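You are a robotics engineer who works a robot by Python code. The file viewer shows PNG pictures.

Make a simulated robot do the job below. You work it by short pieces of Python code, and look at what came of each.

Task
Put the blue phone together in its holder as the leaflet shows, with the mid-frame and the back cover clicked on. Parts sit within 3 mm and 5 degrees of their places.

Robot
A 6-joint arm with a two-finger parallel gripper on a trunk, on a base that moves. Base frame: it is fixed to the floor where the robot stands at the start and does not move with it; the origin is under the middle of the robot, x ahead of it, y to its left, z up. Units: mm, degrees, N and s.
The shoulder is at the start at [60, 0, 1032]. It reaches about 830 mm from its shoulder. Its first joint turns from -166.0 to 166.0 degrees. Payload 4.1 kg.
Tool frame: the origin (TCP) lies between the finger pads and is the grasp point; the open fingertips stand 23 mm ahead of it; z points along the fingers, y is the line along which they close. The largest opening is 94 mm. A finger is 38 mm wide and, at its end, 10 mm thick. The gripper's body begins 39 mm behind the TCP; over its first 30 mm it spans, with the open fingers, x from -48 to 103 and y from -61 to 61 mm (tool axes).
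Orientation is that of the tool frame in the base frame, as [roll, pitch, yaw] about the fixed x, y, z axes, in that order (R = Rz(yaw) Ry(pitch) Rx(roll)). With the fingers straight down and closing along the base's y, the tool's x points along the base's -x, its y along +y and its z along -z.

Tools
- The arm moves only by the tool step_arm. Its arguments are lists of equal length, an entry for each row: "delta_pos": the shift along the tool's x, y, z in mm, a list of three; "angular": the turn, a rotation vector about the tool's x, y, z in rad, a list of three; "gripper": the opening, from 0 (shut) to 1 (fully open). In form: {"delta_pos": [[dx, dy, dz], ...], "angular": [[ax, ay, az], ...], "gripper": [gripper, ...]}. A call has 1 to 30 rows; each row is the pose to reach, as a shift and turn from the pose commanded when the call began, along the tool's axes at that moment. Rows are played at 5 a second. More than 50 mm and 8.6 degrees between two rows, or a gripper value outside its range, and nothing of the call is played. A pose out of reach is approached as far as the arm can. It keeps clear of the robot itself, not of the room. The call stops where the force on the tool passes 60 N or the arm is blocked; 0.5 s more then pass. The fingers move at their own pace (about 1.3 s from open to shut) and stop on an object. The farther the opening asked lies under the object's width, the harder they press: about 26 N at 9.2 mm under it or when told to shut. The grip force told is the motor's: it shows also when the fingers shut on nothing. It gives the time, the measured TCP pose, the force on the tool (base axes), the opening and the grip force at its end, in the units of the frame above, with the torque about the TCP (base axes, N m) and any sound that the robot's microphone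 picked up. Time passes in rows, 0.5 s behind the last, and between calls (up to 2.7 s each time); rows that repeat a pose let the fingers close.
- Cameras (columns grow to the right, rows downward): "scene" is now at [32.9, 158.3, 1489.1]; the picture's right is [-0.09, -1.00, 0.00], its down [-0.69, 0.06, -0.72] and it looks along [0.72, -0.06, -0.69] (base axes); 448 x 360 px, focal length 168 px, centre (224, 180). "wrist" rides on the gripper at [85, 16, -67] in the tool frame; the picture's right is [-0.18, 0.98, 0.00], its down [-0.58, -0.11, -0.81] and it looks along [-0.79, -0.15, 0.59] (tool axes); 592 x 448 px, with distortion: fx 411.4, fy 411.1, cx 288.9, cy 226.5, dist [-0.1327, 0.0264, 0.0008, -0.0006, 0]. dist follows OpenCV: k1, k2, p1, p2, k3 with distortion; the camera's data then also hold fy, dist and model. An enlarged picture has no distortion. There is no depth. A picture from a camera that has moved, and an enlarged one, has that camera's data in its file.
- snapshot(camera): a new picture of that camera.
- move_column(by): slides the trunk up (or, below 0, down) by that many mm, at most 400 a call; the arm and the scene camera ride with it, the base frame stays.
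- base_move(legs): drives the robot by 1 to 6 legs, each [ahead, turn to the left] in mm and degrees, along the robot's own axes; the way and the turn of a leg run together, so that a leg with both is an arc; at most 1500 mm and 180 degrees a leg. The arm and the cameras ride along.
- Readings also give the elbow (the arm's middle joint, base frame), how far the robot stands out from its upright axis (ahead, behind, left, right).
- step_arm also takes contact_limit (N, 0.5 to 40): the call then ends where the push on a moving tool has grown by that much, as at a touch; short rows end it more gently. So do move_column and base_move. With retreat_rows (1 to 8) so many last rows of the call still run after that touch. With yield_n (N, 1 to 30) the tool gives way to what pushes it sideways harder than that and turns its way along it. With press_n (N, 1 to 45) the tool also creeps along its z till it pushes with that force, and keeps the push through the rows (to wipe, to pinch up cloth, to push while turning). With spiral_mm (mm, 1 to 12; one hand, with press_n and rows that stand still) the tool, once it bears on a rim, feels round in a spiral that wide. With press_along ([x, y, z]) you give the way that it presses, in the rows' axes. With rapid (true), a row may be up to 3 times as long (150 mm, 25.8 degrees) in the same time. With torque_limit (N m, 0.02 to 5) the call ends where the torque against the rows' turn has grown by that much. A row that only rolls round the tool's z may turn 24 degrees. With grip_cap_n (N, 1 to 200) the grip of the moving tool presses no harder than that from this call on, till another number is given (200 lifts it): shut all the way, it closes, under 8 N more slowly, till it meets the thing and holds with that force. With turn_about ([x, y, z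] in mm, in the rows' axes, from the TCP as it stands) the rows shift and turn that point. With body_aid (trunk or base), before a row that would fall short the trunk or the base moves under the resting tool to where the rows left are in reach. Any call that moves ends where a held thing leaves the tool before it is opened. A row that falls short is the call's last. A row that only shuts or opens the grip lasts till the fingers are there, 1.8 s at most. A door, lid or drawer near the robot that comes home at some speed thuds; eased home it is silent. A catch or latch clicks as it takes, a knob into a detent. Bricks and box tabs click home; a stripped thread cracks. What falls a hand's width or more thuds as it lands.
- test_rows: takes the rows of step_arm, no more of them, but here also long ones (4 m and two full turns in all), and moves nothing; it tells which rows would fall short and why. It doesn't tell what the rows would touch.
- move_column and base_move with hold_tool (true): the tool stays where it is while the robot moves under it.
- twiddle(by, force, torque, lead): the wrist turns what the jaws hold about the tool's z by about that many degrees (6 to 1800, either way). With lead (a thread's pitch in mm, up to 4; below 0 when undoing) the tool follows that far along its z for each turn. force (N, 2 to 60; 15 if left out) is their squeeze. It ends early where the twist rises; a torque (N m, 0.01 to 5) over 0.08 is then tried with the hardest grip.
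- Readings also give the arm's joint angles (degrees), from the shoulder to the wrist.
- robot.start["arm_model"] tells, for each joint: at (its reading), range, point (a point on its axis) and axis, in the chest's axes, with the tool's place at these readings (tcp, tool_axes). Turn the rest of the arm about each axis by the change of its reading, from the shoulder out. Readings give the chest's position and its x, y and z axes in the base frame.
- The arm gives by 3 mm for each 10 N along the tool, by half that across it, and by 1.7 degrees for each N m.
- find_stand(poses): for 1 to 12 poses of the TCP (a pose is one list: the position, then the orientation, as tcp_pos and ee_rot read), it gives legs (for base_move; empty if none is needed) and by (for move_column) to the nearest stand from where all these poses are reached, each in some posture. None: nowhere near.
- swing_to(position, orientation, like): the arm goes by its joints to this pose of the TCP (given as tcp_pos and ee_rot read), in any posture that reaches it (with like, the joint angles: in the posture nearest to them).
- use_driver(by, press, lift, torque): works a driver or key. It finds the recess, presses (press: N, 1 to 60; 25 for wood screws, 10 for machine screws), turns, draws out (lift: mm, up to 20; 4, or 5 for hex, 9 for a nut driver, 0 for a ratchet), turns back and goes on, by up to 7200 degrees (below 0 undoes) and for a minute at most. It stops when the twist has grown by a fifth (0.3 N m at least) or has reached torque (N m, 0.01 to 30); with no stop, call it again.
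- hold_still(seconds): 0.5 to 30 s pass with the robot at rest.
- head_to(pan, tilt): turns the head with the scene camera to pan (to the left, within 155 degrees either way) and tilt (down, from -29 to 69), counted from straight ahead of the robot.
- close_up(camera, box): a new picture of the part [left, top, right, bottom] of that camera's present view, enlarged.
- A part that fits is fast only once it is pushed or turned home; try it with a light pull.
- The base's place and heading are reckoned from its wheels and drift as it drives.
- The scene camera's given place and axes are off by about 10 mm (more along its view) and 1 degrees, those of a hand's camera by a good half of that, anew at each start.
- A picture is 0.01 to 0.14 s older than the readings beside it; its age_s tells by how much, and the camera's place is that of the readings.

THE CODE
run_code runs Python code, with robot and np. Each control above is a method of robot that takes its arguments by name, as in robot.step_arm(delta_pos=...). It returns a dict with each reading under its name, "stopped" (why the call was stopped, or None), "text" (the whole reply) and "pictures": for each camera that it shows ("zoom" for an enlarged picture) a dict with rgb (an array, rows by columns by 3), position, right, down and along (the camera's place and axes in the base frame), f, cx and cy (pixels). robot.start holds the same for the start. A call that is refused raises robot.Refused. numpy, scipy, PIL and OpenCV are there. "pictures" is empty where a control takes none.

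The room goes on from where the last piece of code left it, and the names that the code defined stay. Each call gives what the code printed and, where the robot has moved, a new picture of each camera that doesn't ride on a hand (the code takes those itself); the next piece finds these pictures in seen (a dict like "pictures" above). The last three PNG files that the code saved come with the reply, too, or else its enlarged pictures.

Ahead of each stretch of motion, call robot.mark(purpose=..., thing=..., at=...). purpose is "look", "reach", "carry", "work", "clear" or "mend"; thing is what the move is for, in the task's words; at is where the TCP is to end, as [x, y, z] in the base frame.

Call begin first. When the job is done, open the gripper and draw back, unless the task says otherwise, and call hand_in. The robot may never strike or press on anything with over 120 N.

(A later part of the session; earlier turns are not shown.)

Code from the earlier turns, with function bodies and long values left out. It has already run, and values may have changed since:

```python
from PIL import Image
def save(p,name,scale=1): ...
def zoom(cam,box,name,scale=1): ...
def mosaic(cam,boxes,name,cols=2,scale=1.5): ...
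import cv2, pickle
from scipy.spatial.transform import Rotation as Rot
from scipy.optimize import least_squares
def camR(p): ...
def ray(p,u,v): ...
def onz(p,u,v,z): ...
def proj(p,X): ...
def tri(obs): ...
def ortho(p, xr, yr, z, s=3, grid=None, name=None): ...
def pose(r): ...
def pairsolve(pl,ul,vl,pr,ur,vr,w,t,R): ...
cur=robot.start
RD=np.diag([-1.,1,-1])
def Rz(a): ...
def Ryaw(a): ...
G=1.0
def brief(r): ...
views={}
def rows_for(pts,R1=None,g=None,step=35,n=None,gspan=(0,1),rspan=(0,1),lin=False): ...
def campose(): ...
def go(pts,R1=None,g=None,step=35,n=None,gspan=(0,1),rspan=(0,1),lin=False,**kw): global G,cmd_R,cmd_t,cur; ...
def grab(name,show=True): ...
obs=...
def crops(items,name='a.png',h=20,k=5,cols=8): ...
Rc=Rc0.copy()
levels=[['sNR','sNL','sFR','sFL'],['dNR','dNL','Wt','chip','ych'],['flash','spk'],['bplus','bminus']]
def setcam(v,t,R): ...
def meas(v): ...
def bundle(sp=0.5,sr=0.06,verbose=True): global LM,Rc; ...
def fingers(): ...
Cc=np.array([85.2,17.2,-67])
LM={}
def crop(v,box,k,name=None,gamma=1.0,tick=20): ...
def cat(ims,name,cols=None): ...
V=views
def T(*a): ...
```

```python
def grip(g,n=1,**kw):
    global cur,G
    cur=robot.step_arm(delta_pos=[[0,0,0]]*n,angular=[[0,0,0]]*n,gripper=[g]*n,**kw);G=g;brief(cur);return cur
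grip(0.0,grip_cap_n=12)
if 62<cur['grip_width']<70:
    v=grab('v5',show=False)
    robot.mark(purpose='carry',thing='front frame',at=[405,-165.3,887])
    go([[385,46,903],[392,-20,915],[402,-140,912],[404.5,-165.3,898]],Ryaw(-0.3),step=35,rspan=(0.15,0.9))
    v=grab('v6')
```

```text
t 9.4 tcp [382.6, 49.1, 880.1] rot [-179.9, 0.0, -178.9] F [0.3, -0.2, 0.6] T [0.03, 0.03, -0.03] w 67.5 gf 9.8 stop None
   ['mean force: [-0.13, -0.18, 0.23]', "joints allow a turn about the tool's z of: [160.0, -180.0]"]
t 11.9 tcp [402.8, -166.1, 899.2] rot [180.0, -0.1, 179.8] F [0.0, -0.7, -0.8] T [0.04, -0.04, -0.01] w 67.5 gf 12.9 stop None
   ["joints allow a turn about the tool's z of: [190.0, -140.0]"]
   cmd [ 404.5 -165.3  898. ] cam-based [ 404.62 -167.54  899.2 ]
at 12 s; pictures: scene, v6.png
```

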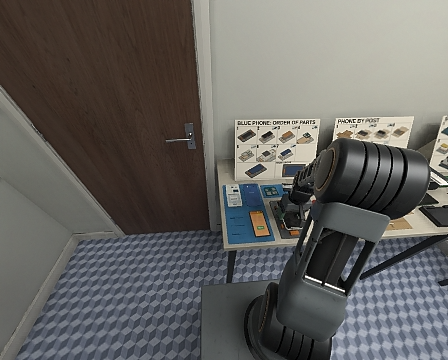

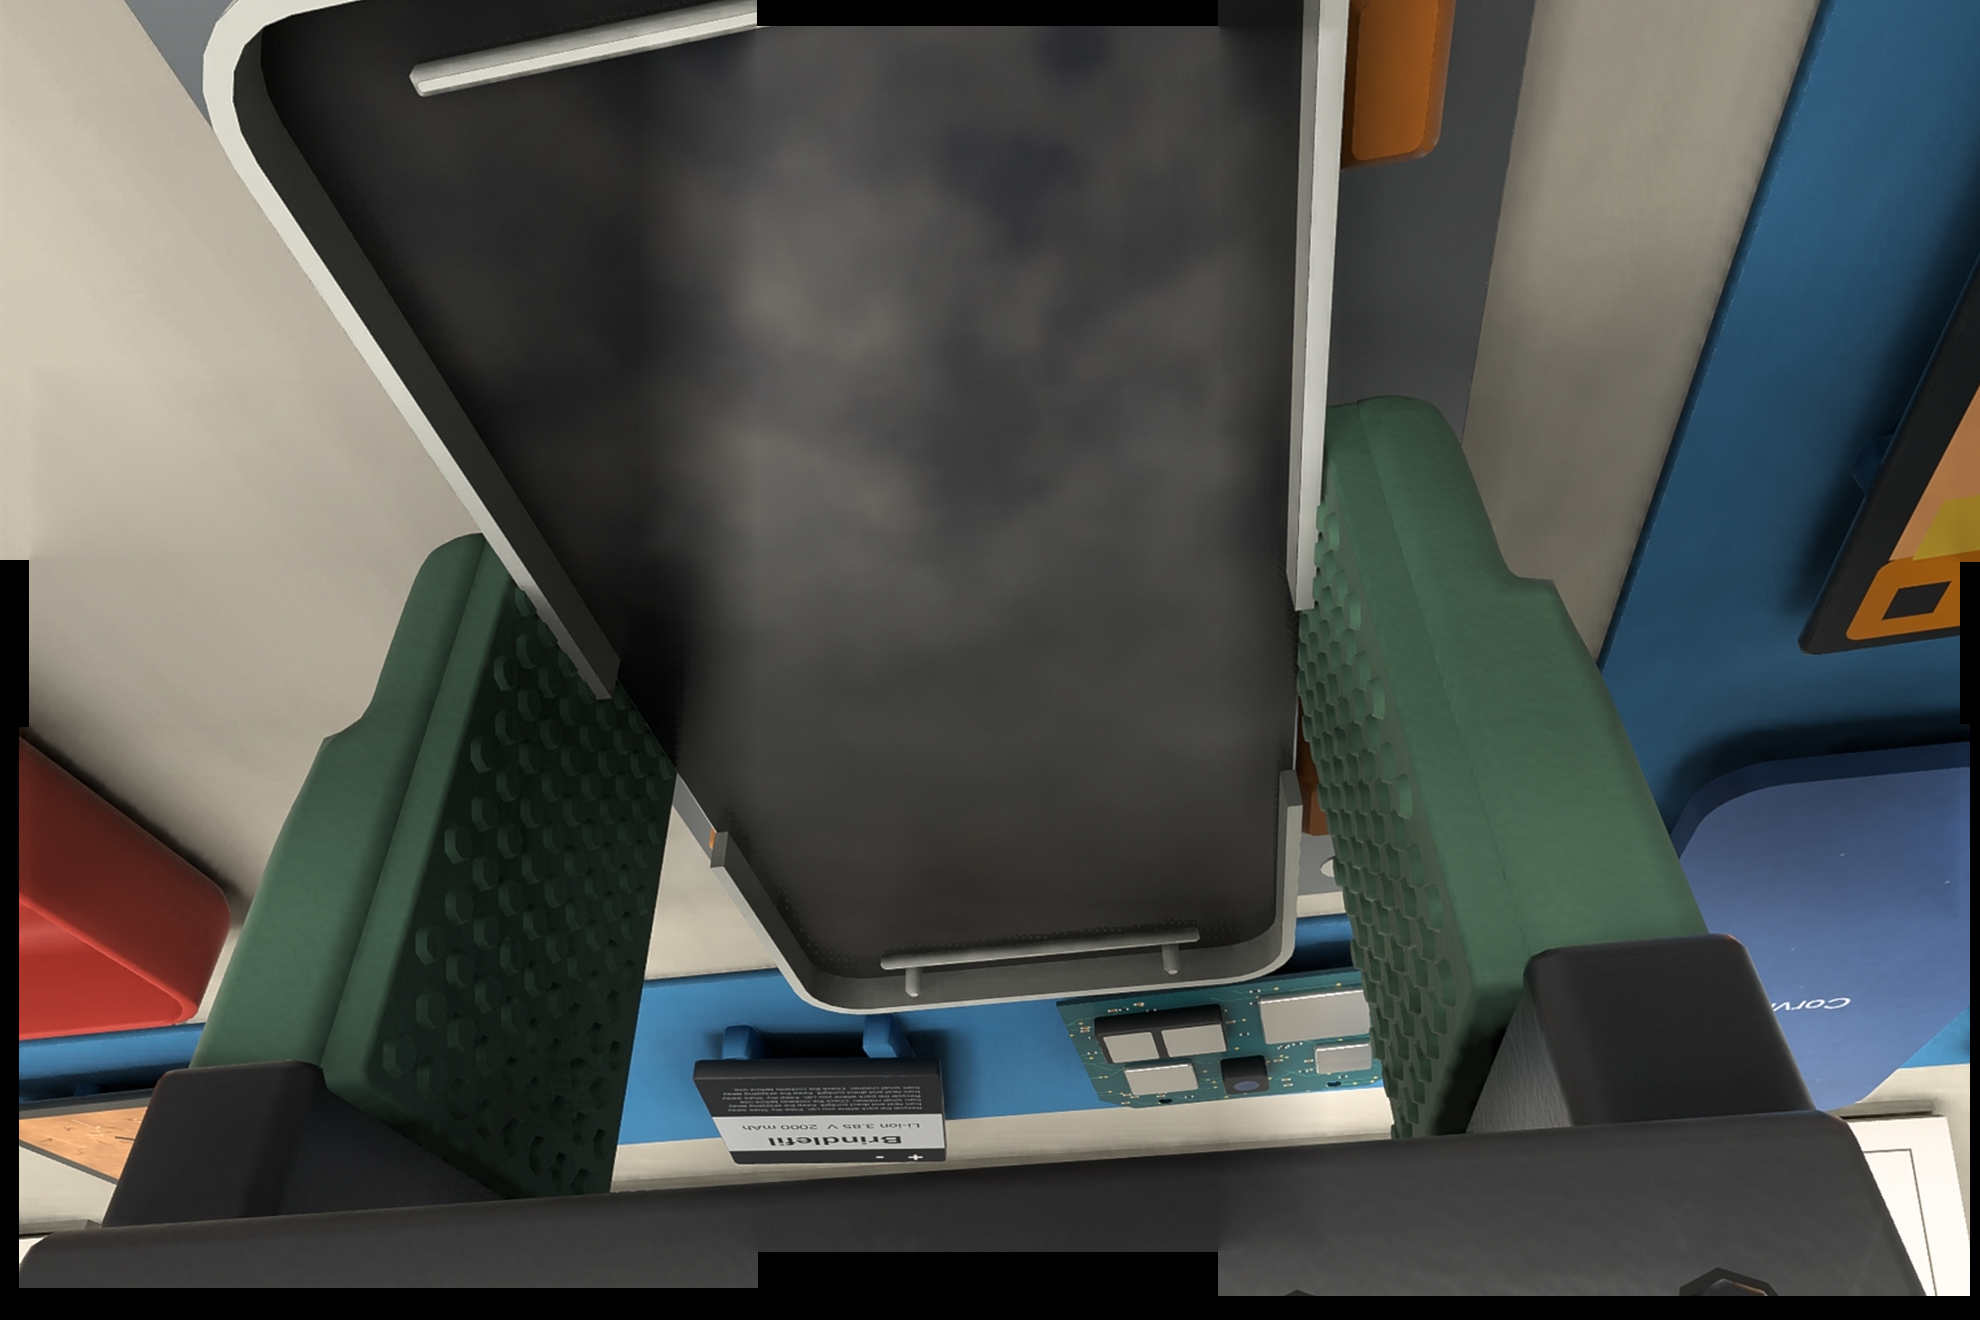

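```python
def eul(R): return Rot.from_matrix(R).as_euler('xyz',degrees=True)
# frame model: origin = centre at wall-top height
FC=np.array([390.45,48.95,872.12]);FR=Rz(0.83)
FM={k:FR.T@(LM[k]-FC) for k in obs['v4']}
for k in FM: print(k,FM[k])
def pix(v,c,M,X):
    q=(np.atleast_2d(X)-c)@M; return q[:,:2]/q[:,2:]*v['f']+[v['cx'],v['cy']]
def resid(v,c,M,pts,lines,tf=lambda X:X):
    out=[]
    for X,uv in pts: out+=list(pix(v,c,M,tf(np.array(X,float)))[0]-uv)
    for A,B,uvs in lines:
        a=pix(v,c,M,tf(np.array(A,float)))[0];b=pix(v,c,M,tf(np.array(B,float)))[0];n=np.array([a[1]-b[1],b[0]-a[0]]);n/=np.linalg.norm(n)
        out+=[(np.array(uv)-a)@n for uv in uvs]
    return np.array(out)
def locate(vn,pts,lines=[],sp=1.0,sr=0.12):
    v=V[vn];tm,Rm=meas(v);t0=(v['ct']+tm+v['t']+[1.3,0,0])/3;R0=Rot.from_matrix(np.stack([Rm,v['R']])).mean().as_matrix()
    def un(x): return t0+x[:3],Rot.from_rotvec(x[3:]/57.3).as_matrix()@R0
    def res(x):
        t,R=un(x);return np.r_[resid(v,t+R@Cc,R@Rc,pts,lines)/0.8,x[:3]/sp,x[3:]/sr]
    s=least_squares(res,np.zeros(6));t,R=un(s.x);setcam(v,t,R)
    print(vn,'true',t,eul(R@RD.T),'minus cmd',t-v['ct'],'sd',np.sqrt(np.diag(np.linalg.inv(s.jac.T@s.jac))),'\n  res',s.fun[:-6]*0.8)
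    return t,R
def partpose(vn,c0,R0,pts,lines=[],sp=(20,20,20),sr=(10,10,10)):
    v=V[vn];c=v['position'];M=camR(v)
    def un(x): return np.array(c0)+x[:3],Rot.from_rotvec(x[3:]/57.3).as_matrix()@R0
    def res(x):
        t,R=un(x);return np.r_[resid(v,c,M,pts,lines,lambda X:R@X+t)/0.8,x[:3]/sp,x[3:]/sr]
    s=least_squares(res,np.zeros(6));t,R=un(s.x)
    print('part',t,eul(R),'rel to tcp',RD@v['eR'].T@(t-v['et']),eul(RD@v['eR'].T@R),'sd',np.sqrt(np.diag(np.linalg.inv(s.jac.T@s.jac))),'\n  res',s.fun[:-6]*0.8)
    return t,R
def edge(vn,a,b,n=6,h=6,sign=0):
    # subpixel edge points near the segment a-b
    im=V[vn]['rgb'].astype(np.float32);a=np.array(a,float);b=np.array(b,float);d=(b-a)/np.linalg.norm(b-a);nn=np.array([-d[1],d[0]]);out=[]
    for s in np.linspace(0,1,n):
        c=a+(b-a)*s;tt=np.arange(-h,h+.01,.25);ww=np.arange(-6,7)
        P=c+tt[None,:,None]*nn+ww[:,None,None]*d
        pr=cv2.remap(im,P[...,0].astype(np.float32),P[...,1].astype(np.float32),cv2.INTER_LINEAR).mean(0)
        g=pr[6:]-pr[:-6];m=np.linalg.norm(g,axis=1) if sign==0 else sign*g.sum(1)
        out.append(c+tt[3+int(np.argmax(m))]*nn)
    return out
for a,b in(((1372,230),(1327,790)),((720,330),(925,840))):
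    print(np.array([onz(V['v1'],*q,865.3) for q in edge('v1',a,b)]))
print(np.array([onz(V['v2'],*q,865.3) for q in edge('v2',(570,340),(850,900),h=8)]))
crops([(V['v6'],'',*uv) for uv in[(1917,601),(1246,1086),(915.5,1157),(879.5,1157),(1296,610.5),(1313,608),(610,697),(723,866),(711,867.5),(1288,806),(1301,805),(912.5,997),(1173,974.5),(421,96.5),(1281,771)]],'h.png')
```

```text
n1 [-6.   32.26  0.05]
n0 [-5.83 33.86 -0.02]
n2 [25.96 32.36 -0.02]
n3 [25.99 33.95 -0.  ]
n4 [25.88 32.25 -4.64]
m1 [ -6.03 -32.44   0.  ]
m0 [ -5.98 -33.97  -0.02]
m2 [ 25.89 -32.3    0.  ]
m3 [ 25.92 -33.87  -0.01]
pR [ 63.76 -17.88   0.33]
pL [63.92 18.07  0.33]
rib [-60.4  -22.02  -3.17]
[[ 330.09 -112.98  865.3 ]
 [ 350.41 -112.98  865.3 ]
 [ 374.47 -113.06  865.3 ]
 [ 403.43 -113.1   865.3 ]
 [ 438.97 -113.11  865.3 ]
 [ 483.55 -113.23  865.3 ]]
[[ 327.8  -217.19  865.3 ]
 [ 349.03 -217.21  865.3 ]
 [ 374.07 -217.17  865.3 ]
 [ 404.08 -217.13  865.3 ]
 [ 440.7  -217.15  865.3 ]
 [ 486.35 -217.09  865.3 ]]
[[ 329.21 -113.21  865.3 ]
 [ 348.88 -113.24  865.3 ]
 [ 372.52 -113.28  865.3 ]
 [ 401.42 -113.23  865.3 ]
 [ 437.61 -113.22  865.3 ]
 [ 484.41 -113.47  865.3 ]]
at 12 s; pictures: h.png
```

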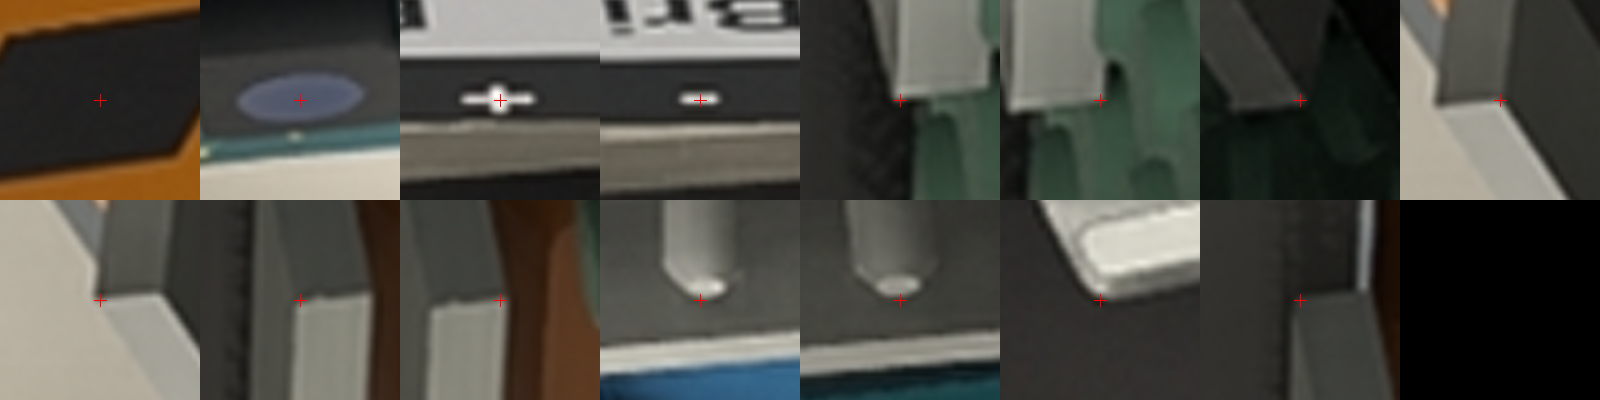

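```python
HC=np.mean([LM[k] for k in('sNR','sNL','sFR','sFL')],0);print(HC)
EL=([330,-113.1,865.3],[490,-113.25,865.3]);ER=([330,-217.15,865.3],[490,-217.2,865.3])
print(onz(V['v1'],1290,498,878.4),onz(V['v2'],585,626,878.4))
xl=onz(V['v2'],585,626,878.4)[0]
t,R=locate('v6',[(LM['chip'],(1917,601)),(LM['lens'],(1246,1085.6)),(LM['bplus'],(915,1156.8)),(LM['bminus'],(879.3,1156.8))],
  [(*EL,edge('v6',(1531,15),(1470,400),4)),(*ER,edge('v6',(131,10),(195,102),2)),([xl,-130,878.4],[xl,-120,878.4],[(1390,157)])])
ft,fR=partpose('v6',t+[6,0,-8],np.eye(3),[(FM[k],uv) for k,uv in dict(n1=(1295.7,610),n0=(1313,608),m1=(609.5,697),m2=(723,866),m3=(710.7,867.3),n2=(1287.8,806),n3=(1302,804.8),pR=(912.8,996.7),pL=(1172.6,974.3),rib=(421,96.3),n4=(1280,770.5)).items()])
ortho(V['v6'],(330,490),(-215,-115),ft[2],s=8,grid=10,name='e.png')
```

```text
[ 410.56 -165.14  865.83]
[ 370.53 -126.76  878.4 ] [ 370.59 -127.09  878.4 ]
v6 true [ 404.68 -166.25  898.78] [-0.04  0.02 -0.12] minus cmd [ 0.18 -0.95  0.78] sd [0.07 0.06 0.05 0.06 0.03 0.02] 
  res [ 0.35 -0.19 -0.2   0.09 -0.03  0.02  0.09  0.1  -0.13  0.22  0.08 -0.57  0.17 -0.06 -0.17]
part [ 410.38 -166.54  890.36] [ 0.01  0.04 -0.33] rel to tcp [ 5.7  -0.27 -8.42] [ 0.05  0.02 -0.21] sd [0.05 0.03 0.06 0.08 0.07 0.05] 
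  res [-0.53 -0.09  0.34  0.29  1.13  0.26 -0.02  0.14 -0.43  0.3  -0.47 -0.09  0.11 -0.15  0.23 -0.22  0.5  -0.59 -0.21 -0.48 -0.5   0.8 ]
at 12 s; pictures: e.png
```

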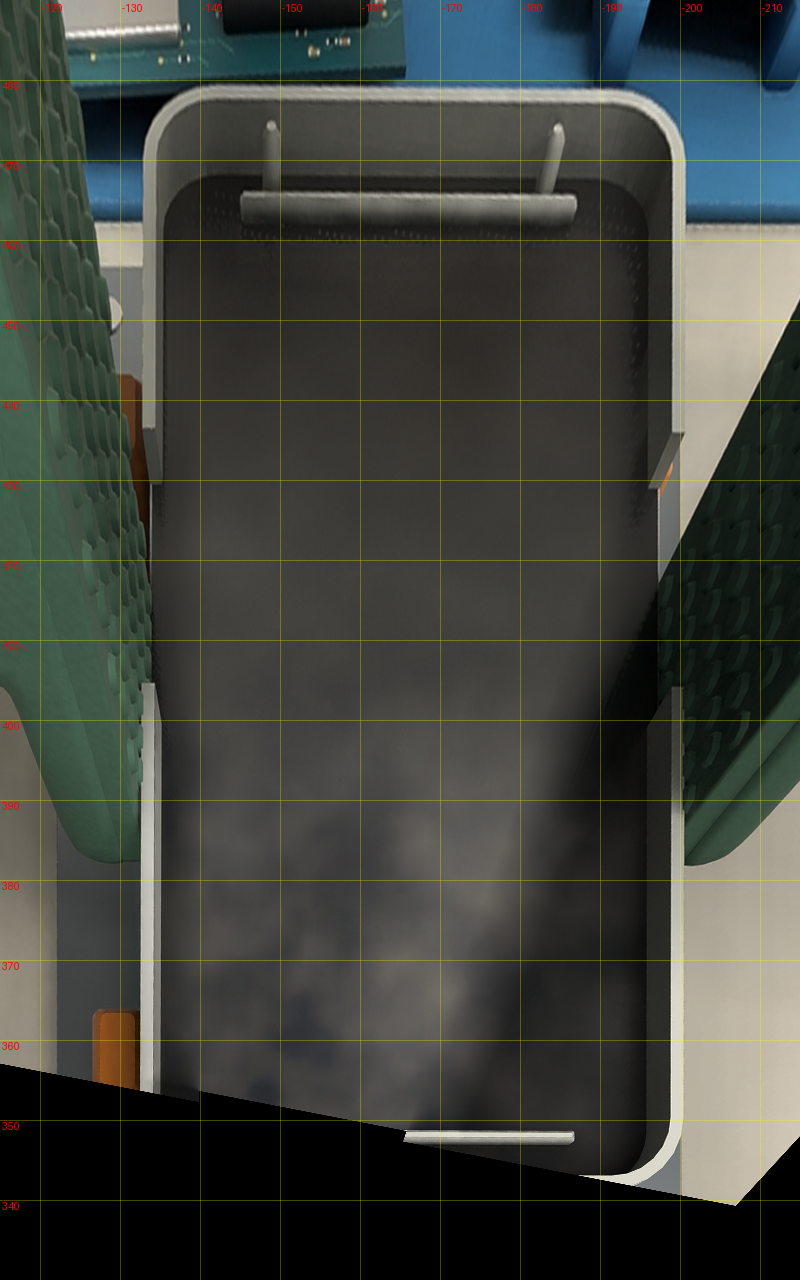

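```python
def prior(vn):
    v=V[vn];tm,Rm=meas(v);setcam(v,(v['ct']+tm+v['t']+[1.3,0,0])/3,Rot.from_matrix(np.stack([Rm,v['R']])).mean().as_matrix())
def track(vn,ref,X,h=22,s=25):
    v=V[vn];r=V[ref];X=np.array(X,float)
    Q=X+np.array([[-5,-5,0],[5,-5,0],[5,5,0],[-5,5,0.]])
    a=proj(r,Q).astype(np.float32);b=proj(v,Q);c=proj(v,X)[0]
    if not(h+s<c[0]<v['rgb'].shape[1]-h-s-1 and h+s<c[1]<v['rgb'].shape[0]-h-s-1): return c,0
    H=cv2.getPerspectiveTransform(a,(b-c+h).astype(np.float32))
    tp=cv2.warpPerspective(r['rgb'],H,(2*h+1,2*h+1),flags=cv2.INTER_CUBIC)
    ci=np.round(c).astype(int);win=v['rgb'][ci[1]-h-s:ci[1]+h+s+1,ci[0]-h-s:ci[0]+h+s+1]
    m=cv2.matchTemplate(win,tp,cv2.TM_CCOEFF_NORMED);j,i=np.unravel_index(m.argmax(),m.shape)
    if not(0<i<2*s and 0<j<2*s): return c,0
    sub=lambda a,b,c_:0.5*(a-c_)/(a-2*b+c_)
    return ci+[i-s+sub(*m[j,i-1:i+2]),j-s+sub(*m[j-1:j+2,i])],m[j,i]
def edge3(vn,A,B,n=3,h=10,sign=0):
    a,b=proj(V[vn],np.array([A,B],float));return (A,B,edge(vn,a,b,n,h,sign))
def tracked(vn,items,th=0.85):
    pts=[]
    for ref,k,*hh in items:
        X=LM[k] if isinstance(k,str) else k
        uv,q=track(vn,ref,X,*hh)
        if q>th: pts.append((X,uv))
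        else: print('  lost',ref,k,round(float(q),2))
    return pts
go([[404.7,-164.0,893.2]],Ryaw(0.0),n=3)
v=grab('v7',show=False);prior('v7')
t,R=locate('v7',tracked('v7',[('v6','chip',30,12),('v6','lens'),('v6','bplus',12)]),[edge3('v7',[362,-113.13,865.3],[392,-113.16,865.3]),edge3('v7',[349,-217.15,865.3],[353,-217.15,865.3],2,14)])
rel=V['v6']['eR'].T@(ft-V['v6']['et']);relR=V['v6']['eR'].T@fR
print(t+R@rel,eul(R@relR))
Image.fromarray(v['rgb']).resize((990,660)).save('v7.png')
```

```text
t 12.9 tcp [404.3, -164.4, 895.0] rot [180.0, -0.1, 179.8] F [0.3, -0.5, -0.5] T [0.03, 0.01, 0.01] w 67.5 gf 12.5 stop None
   ["joints allow a turn about the tool's z of: [190.0, -140.0]"]
   cmd [ 404.7 -164.   893.2] cam-based [ 404.7 -163.   894.9]
  lost v6 bplus 0.73
v7 true [ 404.78 -164.21  893.82] [-0.04 -0.03 -0.15] minus cmd [ 0.08 -0.21  0.62] sd [0.21 0.07 0.06 0.07 0.05 0.04] 
  res [-0.07 -0.17  0.08  0.34 -1.1   1.04  0.17  0.02  0.03]
[ 410.49 -164.51  885.41] [ 0.01 -0.01 -0.36]
at 13 s; pictures: scene, v7.png
```

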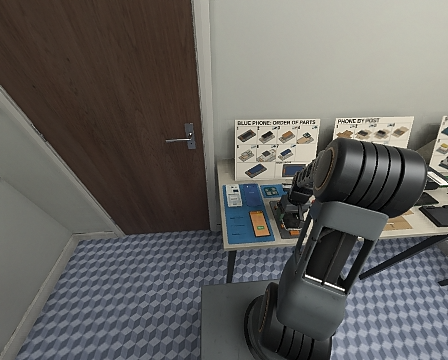

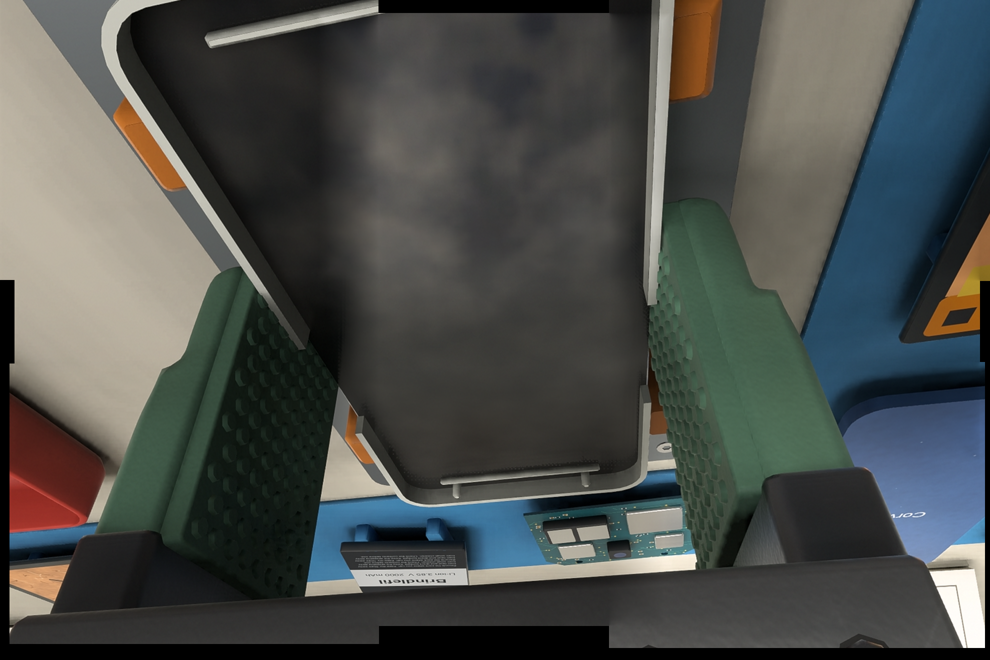

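```python
go([[404.7,-164.5,891.5],[404.7,-164.5,885]],Ryaw(0.2),n=6,lin=True,rspan=(0,0.3),contact_limit=4)
v=grab('v8');prior('v8')
t,R=locate('v8',tracked('v8',[('v6','lens'),('v1','sFL',14)]),[edge3('v8',[362,-113.13,865.3],[380,-113.16,865.3],3,14),edge3('v8',[345,-217.15,865.3],[353,-217.15,865.3],2,14)])
print(t+R@rel,eul(R@relR))
```

```text
t 14.4 tcp [402.1, -164.9, 890.8] rot [-179.9, -0.1, -179.7] F [0.6, 0.6, 0.7] T [0.03, 0.02, -0.03] w 67.5 gf 13.1 stop stopped in row 5: the force on the tool changed by as much as was asked; the commanded pose now lies on the row's line, as far along as the tool got
   ["joints allow a turn about the tool's z of: [190.0, -140.0]", "stopped in row 5: the force on the tool changed by as much as was asked; the commanded pose now lies on the row's line, as far along as the tool got"]
   cmd [ 404.7 -164.5  885. ] cam-based [ 405.36 -165.5   890.7 ]
  lost v1 sFL 0.79
v8 true [ 404.44 -164.96  890.04] [ 0.02 -0.23  0.48] minus cmd [ 0.71  0.24 -0.71] sd [0.82 0.1  0.08 0.12 0.08 0.04] 
  res [-1.31  0.1  -9.98  6.25  5.24  0.22 -0.03]
[ 410.18 -165.18  881.64] [ 0.07 -0.21  0.27]
at 14 s; pictures: scene, v8.png
```

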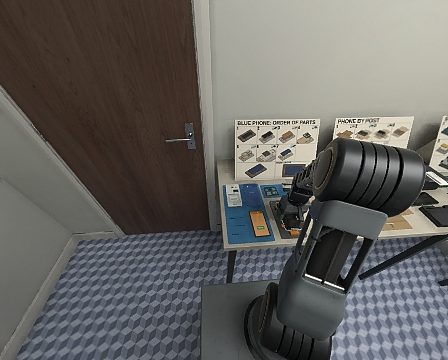

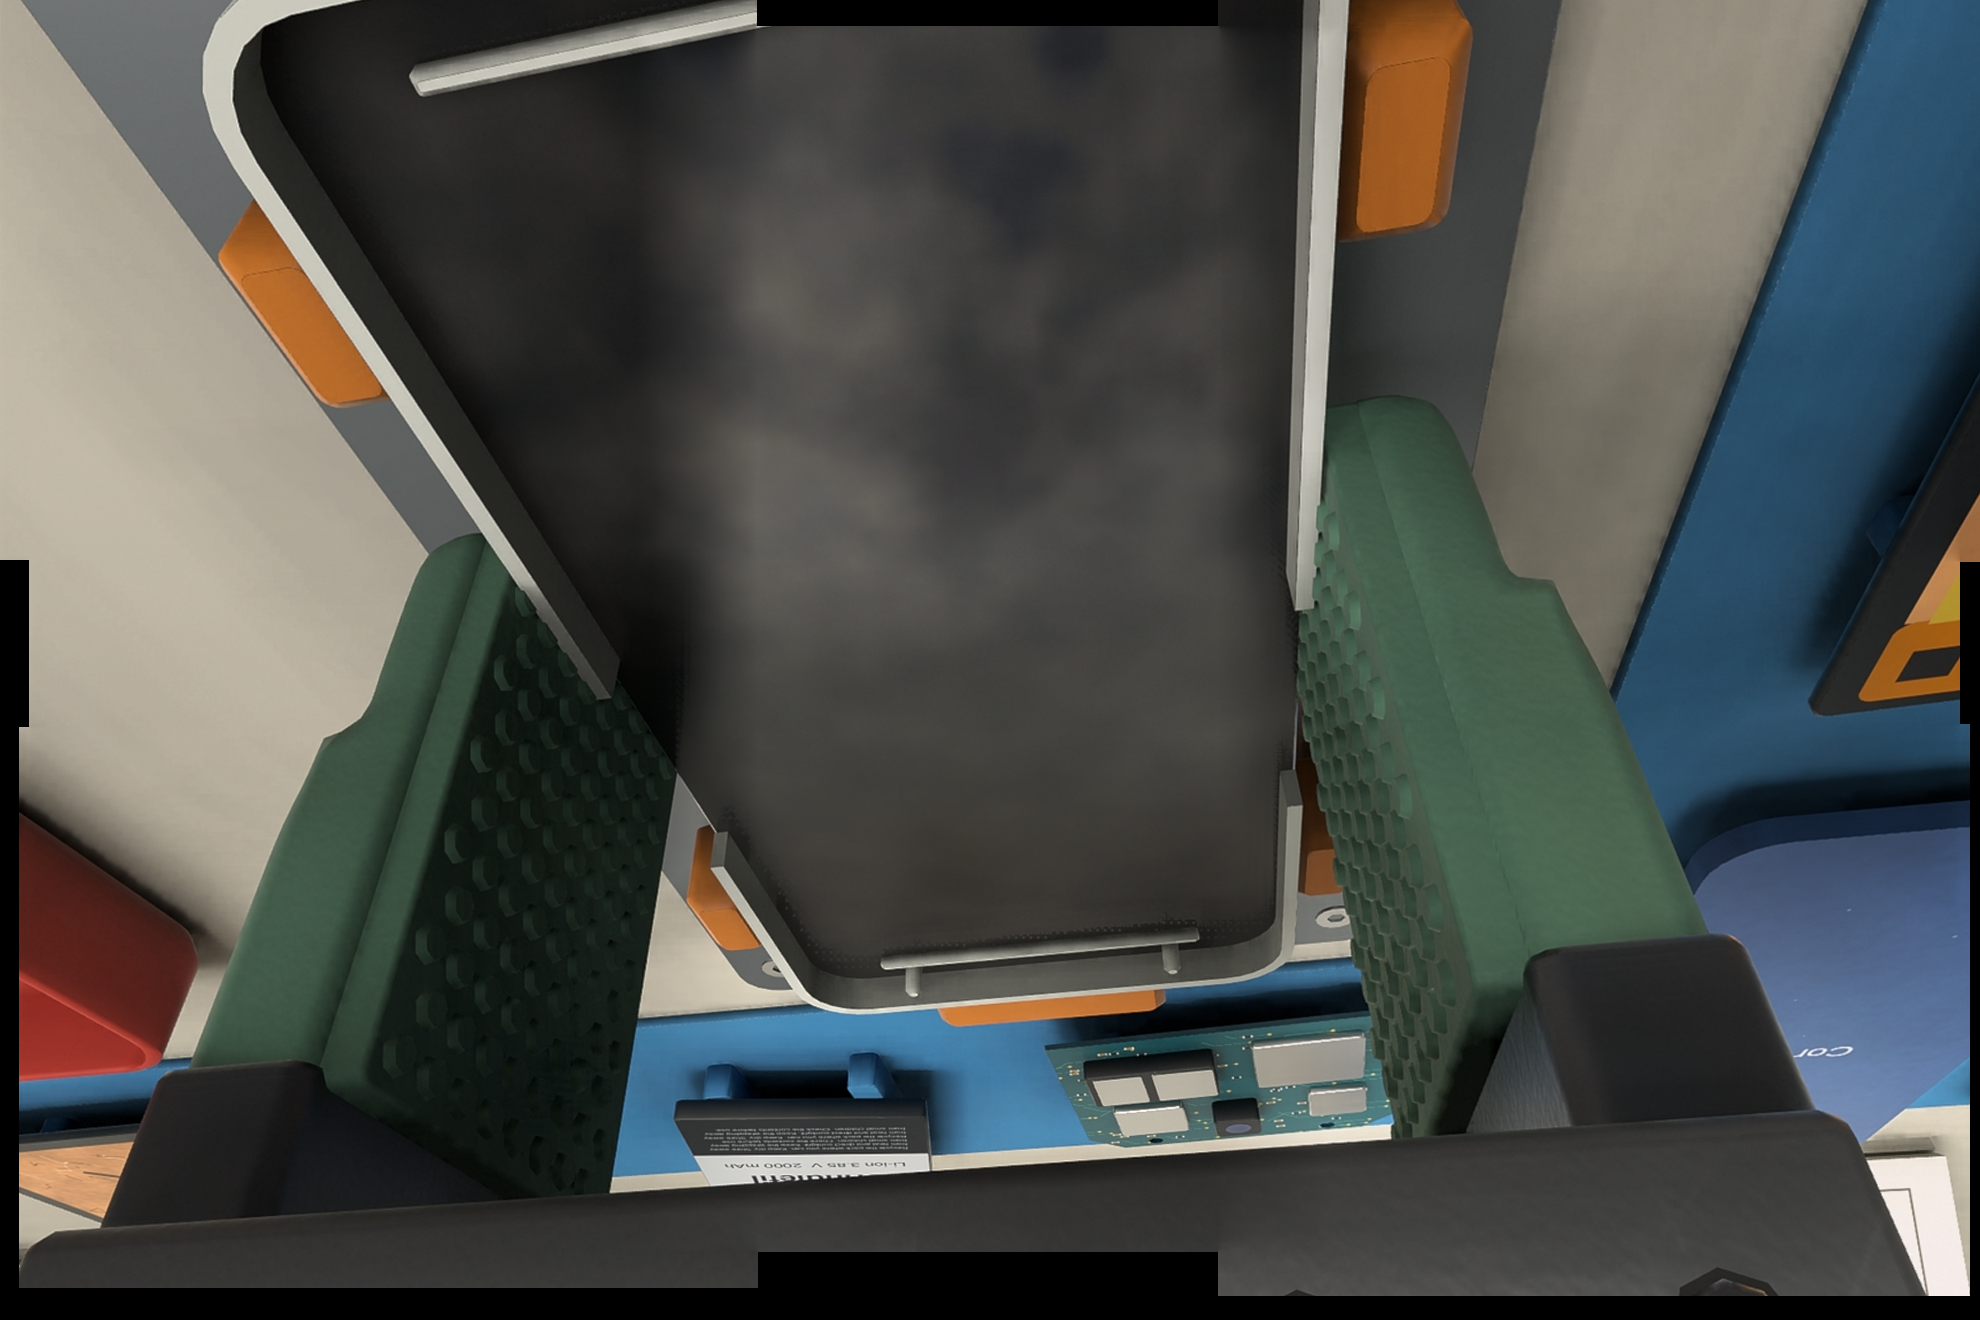

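```python
t,R=locate('v8',tracked('v8',[('v6','lens'),('v1','sFL',14)],0.7),[(*EL,edge('v8',(1558,20),(1482,440),4)),(*ER,edge('v8',(30,12),(415,535),5)),([xl,-130,878.4],[xl,-120,878.4],[(1395,230)])])
print(t+R@rel,eul(R@relR))
for z in(873.5,874,874.5):
    print(z,onz(V['v1'],*edge('v1',(1060,812),(1170,803),1)[0],z),onz(V['v1'],*edge('v1',(1060,424),(1150,410),1)[0],z), onz(V['v2'],*edge('v2',(330,551),(400,539),1)[0],z), onz(V['v2'],*edge('v2',(600,762),(690,890),1,12)[0],z),onz(V['v1'],*edge('v1',(1203,600),(1211,780),1)[0],z))
```

```text
v8 true [ 404.56 -164.63  890.38] [-0.13 -0.05  0.32] minus cmd [ 0.84  0.57 -0.37] sd [0.09 0.09 0.05 0.11 0.04 0.04] 
  res [-0.3   0.92  1.14 -1.21  0.34  0.23 -0.39 -0.76  1.18  0.73 -2.72  0.32  0.12 -0.22]
[ 410.28 -164.89  881.97] [-0.08 -0.03  0.12]
873.5 [ 470.11 -179.14  873.5 ] [ 351.28 -164.39  873.5 ] [ 351.36 -160.77  873.5 ] [ 411.03 -142.91  873.5 ] [ 398.88 -142.08  873.5 ]
874 [ 469.35 -179.07  874.  ] [ 350.87 -164.37  874.  ] [ 350.95 -160.34  874.  ] [ 410.41 -142.55  874.  ] [ 398.33 -142.12  874.  ]
874.5 [ 468.6 -179.   874.5] [ 350.47 -164.35  874.5 ] [ 350.54 -159.91  874.5 ] [ 409.79 -142.18  874.5 ] [ 397.79 -142.17  874.5 ]
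at 14 s; pictures: none, as the robot has not moved
```

```python
cmd_t=np.array([404.7,-164.5,890.0])
robot.mark(purpose='clear',thing='front frame',at=[404,-164,905])
grip(78/94)
v=grab('v9')
```

```text
t 15.1 tcp [402.1, -164.8, 890.7] rot [-179.9, -0.1, -179.7] F [0.3, 0.4, 0.2] T [0.03, 0.0, 0.01] w 77.8 gf 0.1 stop None
   ['mean force: [-0.01, -0.05, 0.6]', "joints allow a turn about the tool's z of: [190.0, -140.0]"]
at 15 s; pictures: scene, v9.png
```

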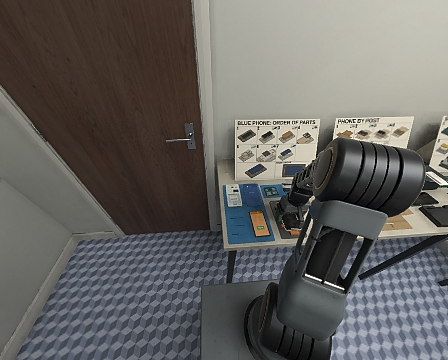

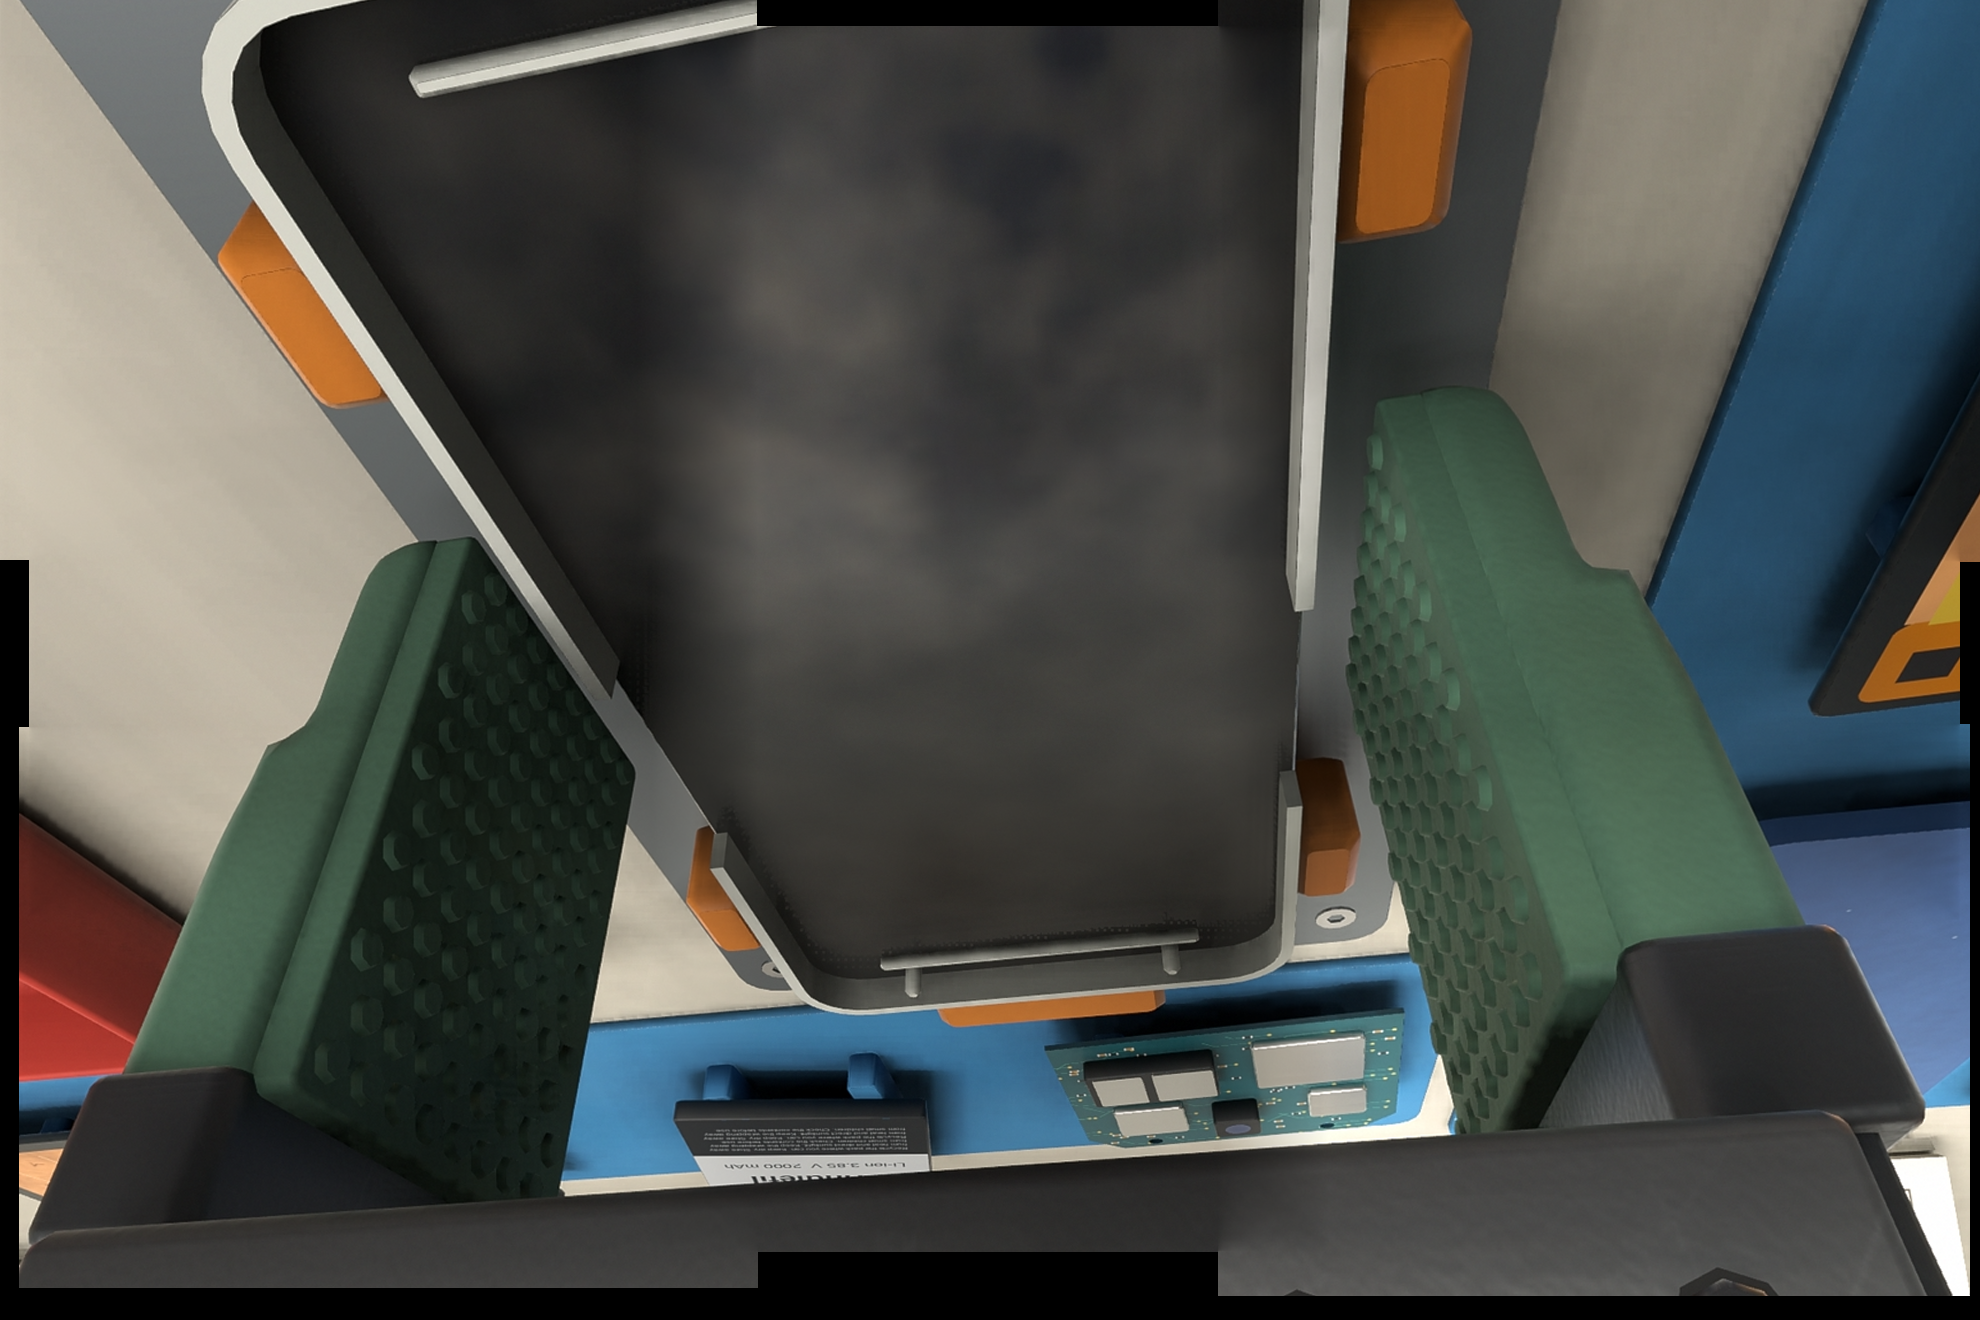

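```python
prior('v9')
t,R=locate('v9',tracked('v9',[('v6','lens'),('v1','sFL',14)],0.7),[(*EL,edge('v9',(1558,20),(1495,370),4)),(*ER,edge('v9',(30,12),(200,242),3)+edge('v9',(350,445),(410,528),2)),([xl,-130,878.4],[xl,-120,878.4],[(1395,230.5)])])
ft,fR=t+R@rel,R@relR;print(ft,eul(fR))
cat([ortho(V['v2'],(320,460),(-85,0),LM['chip'][2],s=9,grid=10),ortho(V['v9'],(340,480),(-205,-125),ft[2]-4.64,s=9,grid=10)],'e.png')
cat([crop('v4',(560,860,700,990),5,gamma=.55),crop('v4',(100,320,240,450),5,gamma=.55),crop('v9',(1790,600,1930,730),5,gamma=.55),crop('v2',(1240,190,1380,320),5,gamma=.55)],'f.png',2)
```

```text
v9 true [ 404.57 -164.58  890.28] [-0.12 -0.05  0.3 ] minus cmd [-0.13 -0.08  0.28] sd [0.09 0.09 0.05 0.11 0.04 0.04] 
  res [ 0.64  1.   -0.39 -1.09  0.68  0.03 -0.37 -0.52  0.24 -0.05  0.16 -0.32 -0.19 -0.12]
[ 410.28 -164.84  881.87] [-0.06 -0.03  0.09]
at 15 s; pictures: e.png, f.png
```

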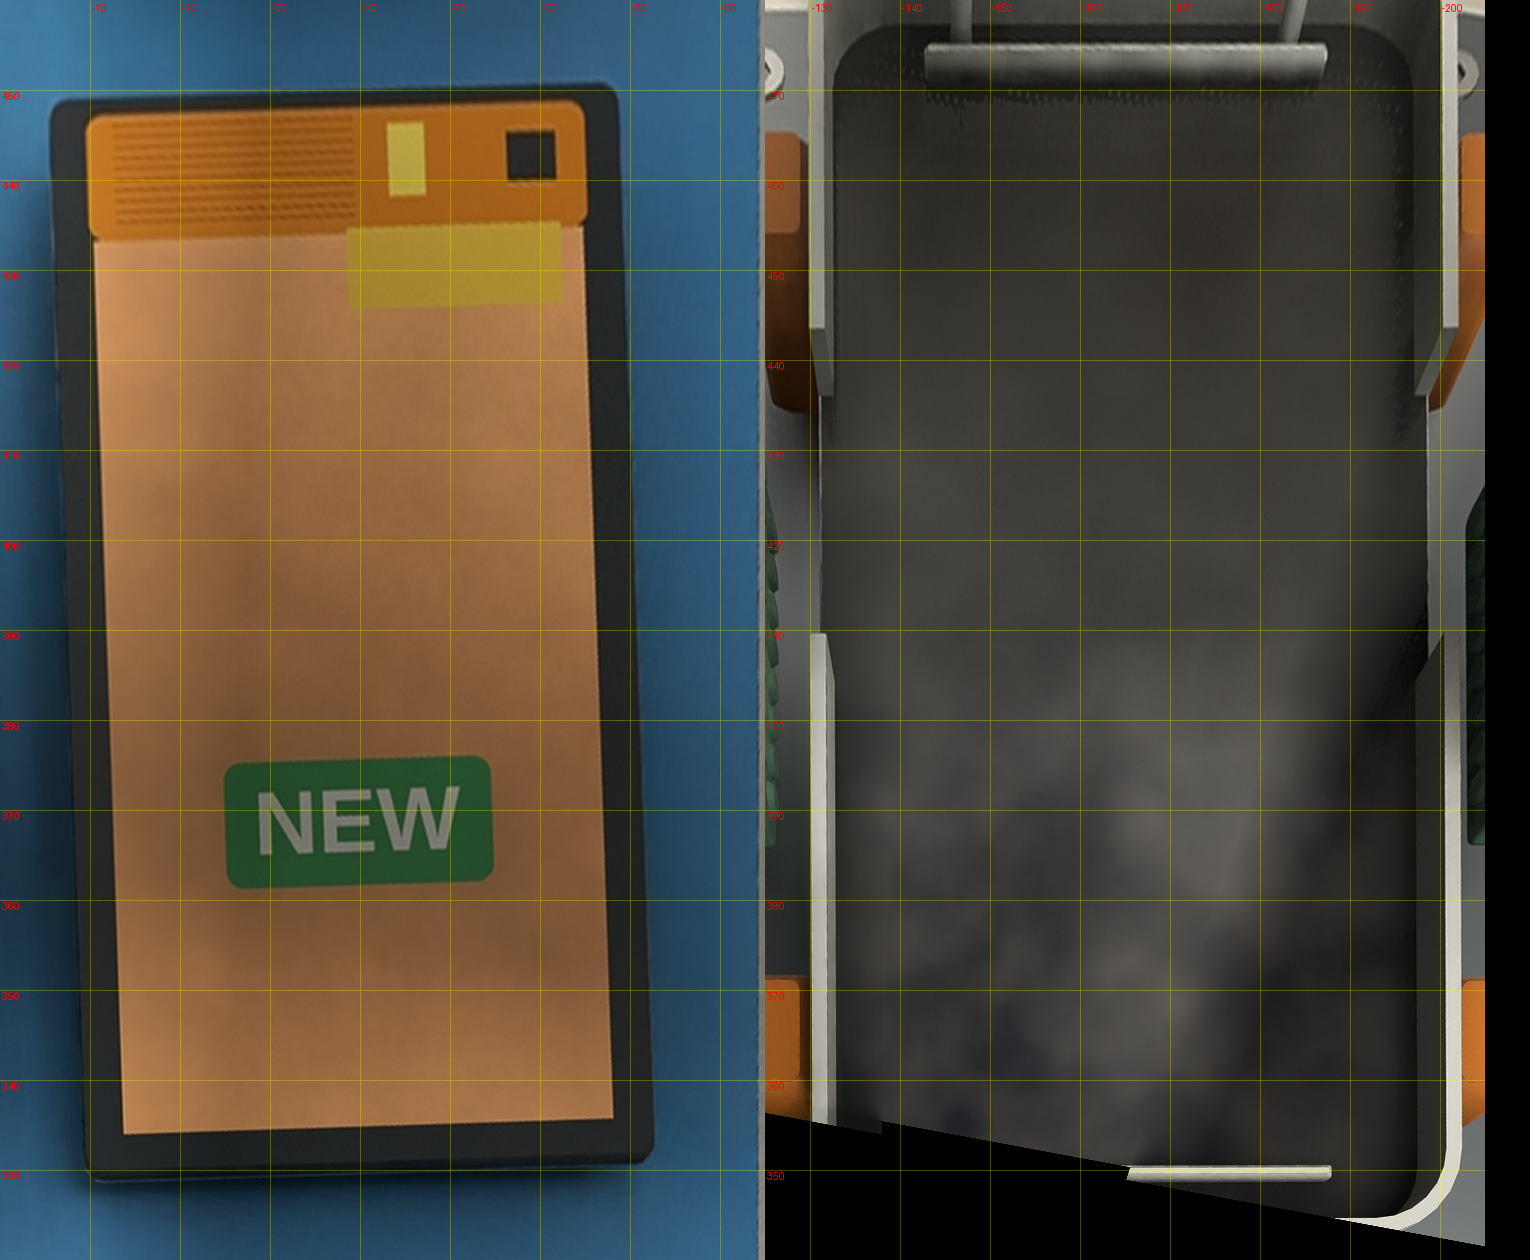

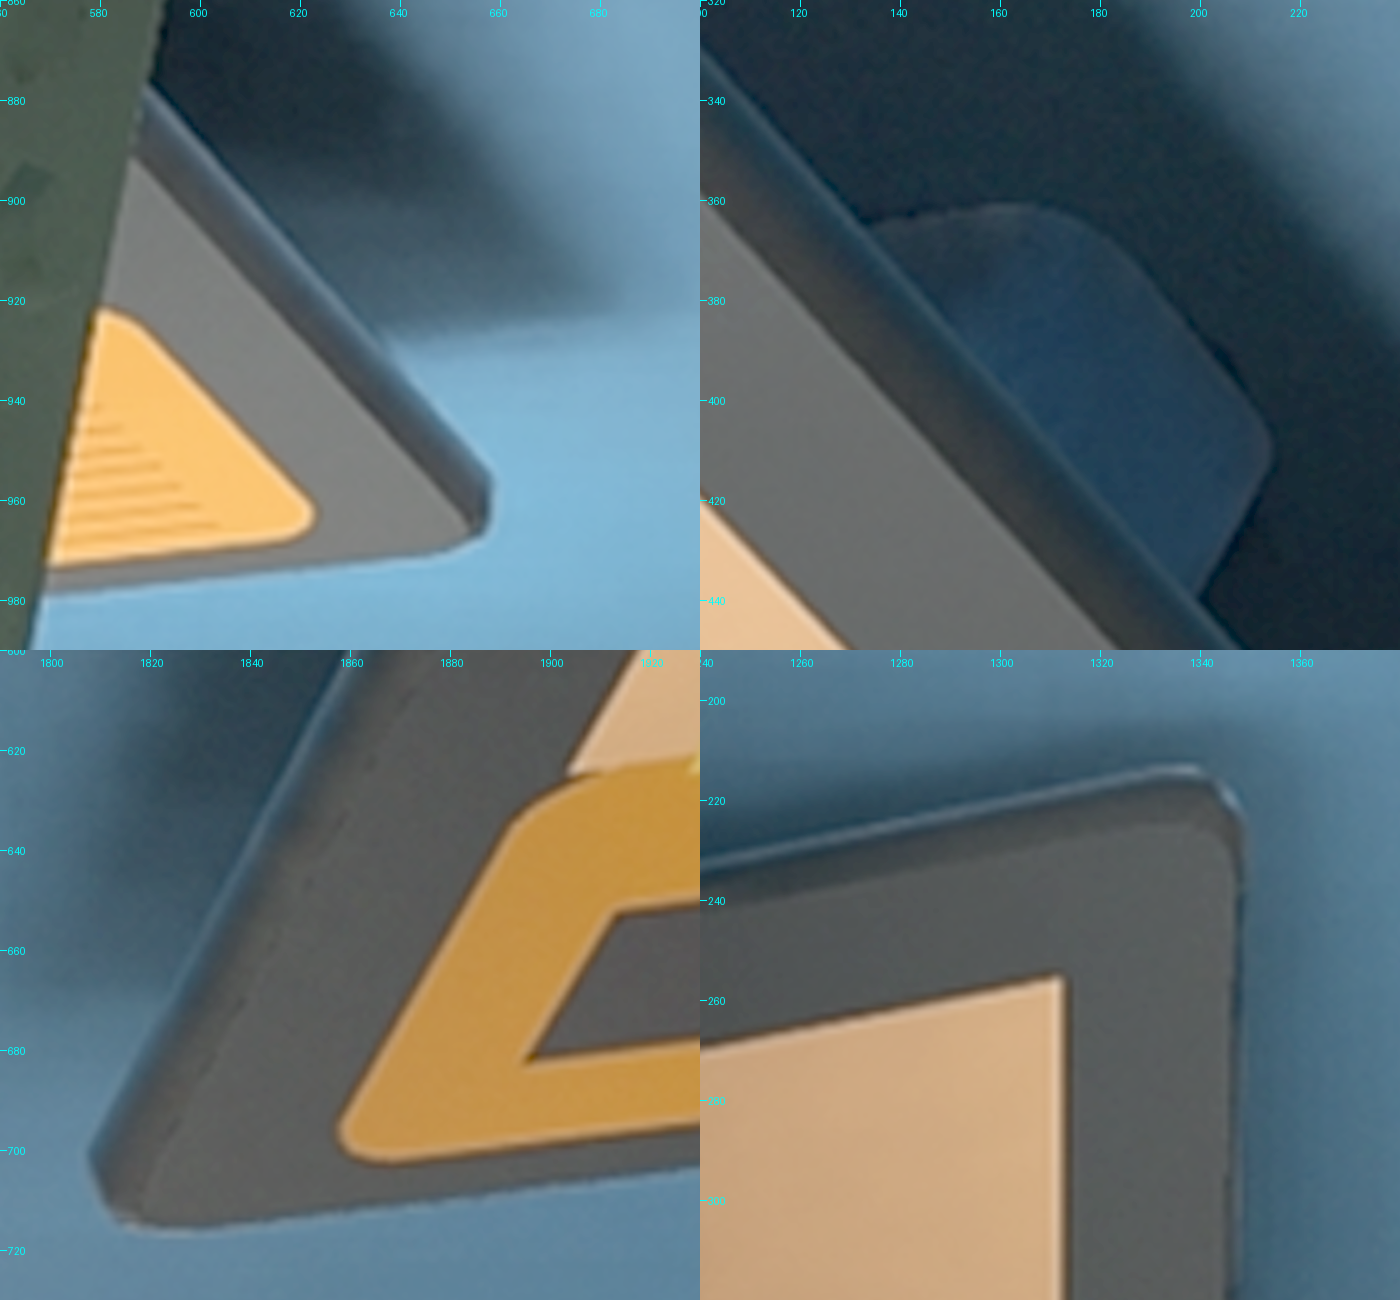

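```python
FT,FRm=ft.copy(),fR.copy()
robot.mark(purpose='reach',thing='new display',at=[390.4,-38.8,879])
go([[404.5,-163,903],[400,-130,910],[392,-60,906],[390.4,-38.8,888]],Ryaw(2.1),rspan=(0.15,0.9))
go([[390.4,-38.8,879]],n=3,lin=True,contact_limit=4)
v=grab('v10');prior('v10')
t,R=locate('v10',tracked('v10',[('v2','chip',30),('v2','ych',30),('v2','Wt'),('v2','dNR'),('v2','dNL',15,15),('v2',onz(V['v2'],1204,496,867.7))]))
```

```text
t 17.0 tcp [388.8, -37.4, 889.8] rot [179.9, 0.0, -178.0] F [-0.6, -0.3, -0.6] T [-0.02, 0.0, 0.02] w 77.8 gf 0.0 stop None
   ["joints allow a turn about the tool's z of: [180.0, -160.0]"]
   cmd [390.4 -38.8 888. ] cam-based [389.43 -37.77 889.3 ]
t 17.9 tcp [388.9, -38.5, 880.5] rot [179.8, 0.0, -178.0] F [-0.3, -0.3, 1.0] T [-0.02, 0.02, 0.0] w 77.8 gf 0.0 stop None
   ["joints allow a turn about the tool's z of: [180.0, -160.0]"]
   cmd [390.4 -38.8 879. ] cam-based [388.93 -39.27 879.1 ]
  lost v2 dNL 0.0
v10 true [390.46 -38.91 879.68] [ 0.14 -0.09  1.96] minus cmd [ 0.06 -0.11  0.68] sd [0.06 0.05 0.09 0.11 0.07 0.05] 
  res [-0.08  0.19 -0.02 -0.19 -0.12  0.15  0.13 -0.1   0.01  0.01]
at 18 s; pictures: scene, v10.png
```

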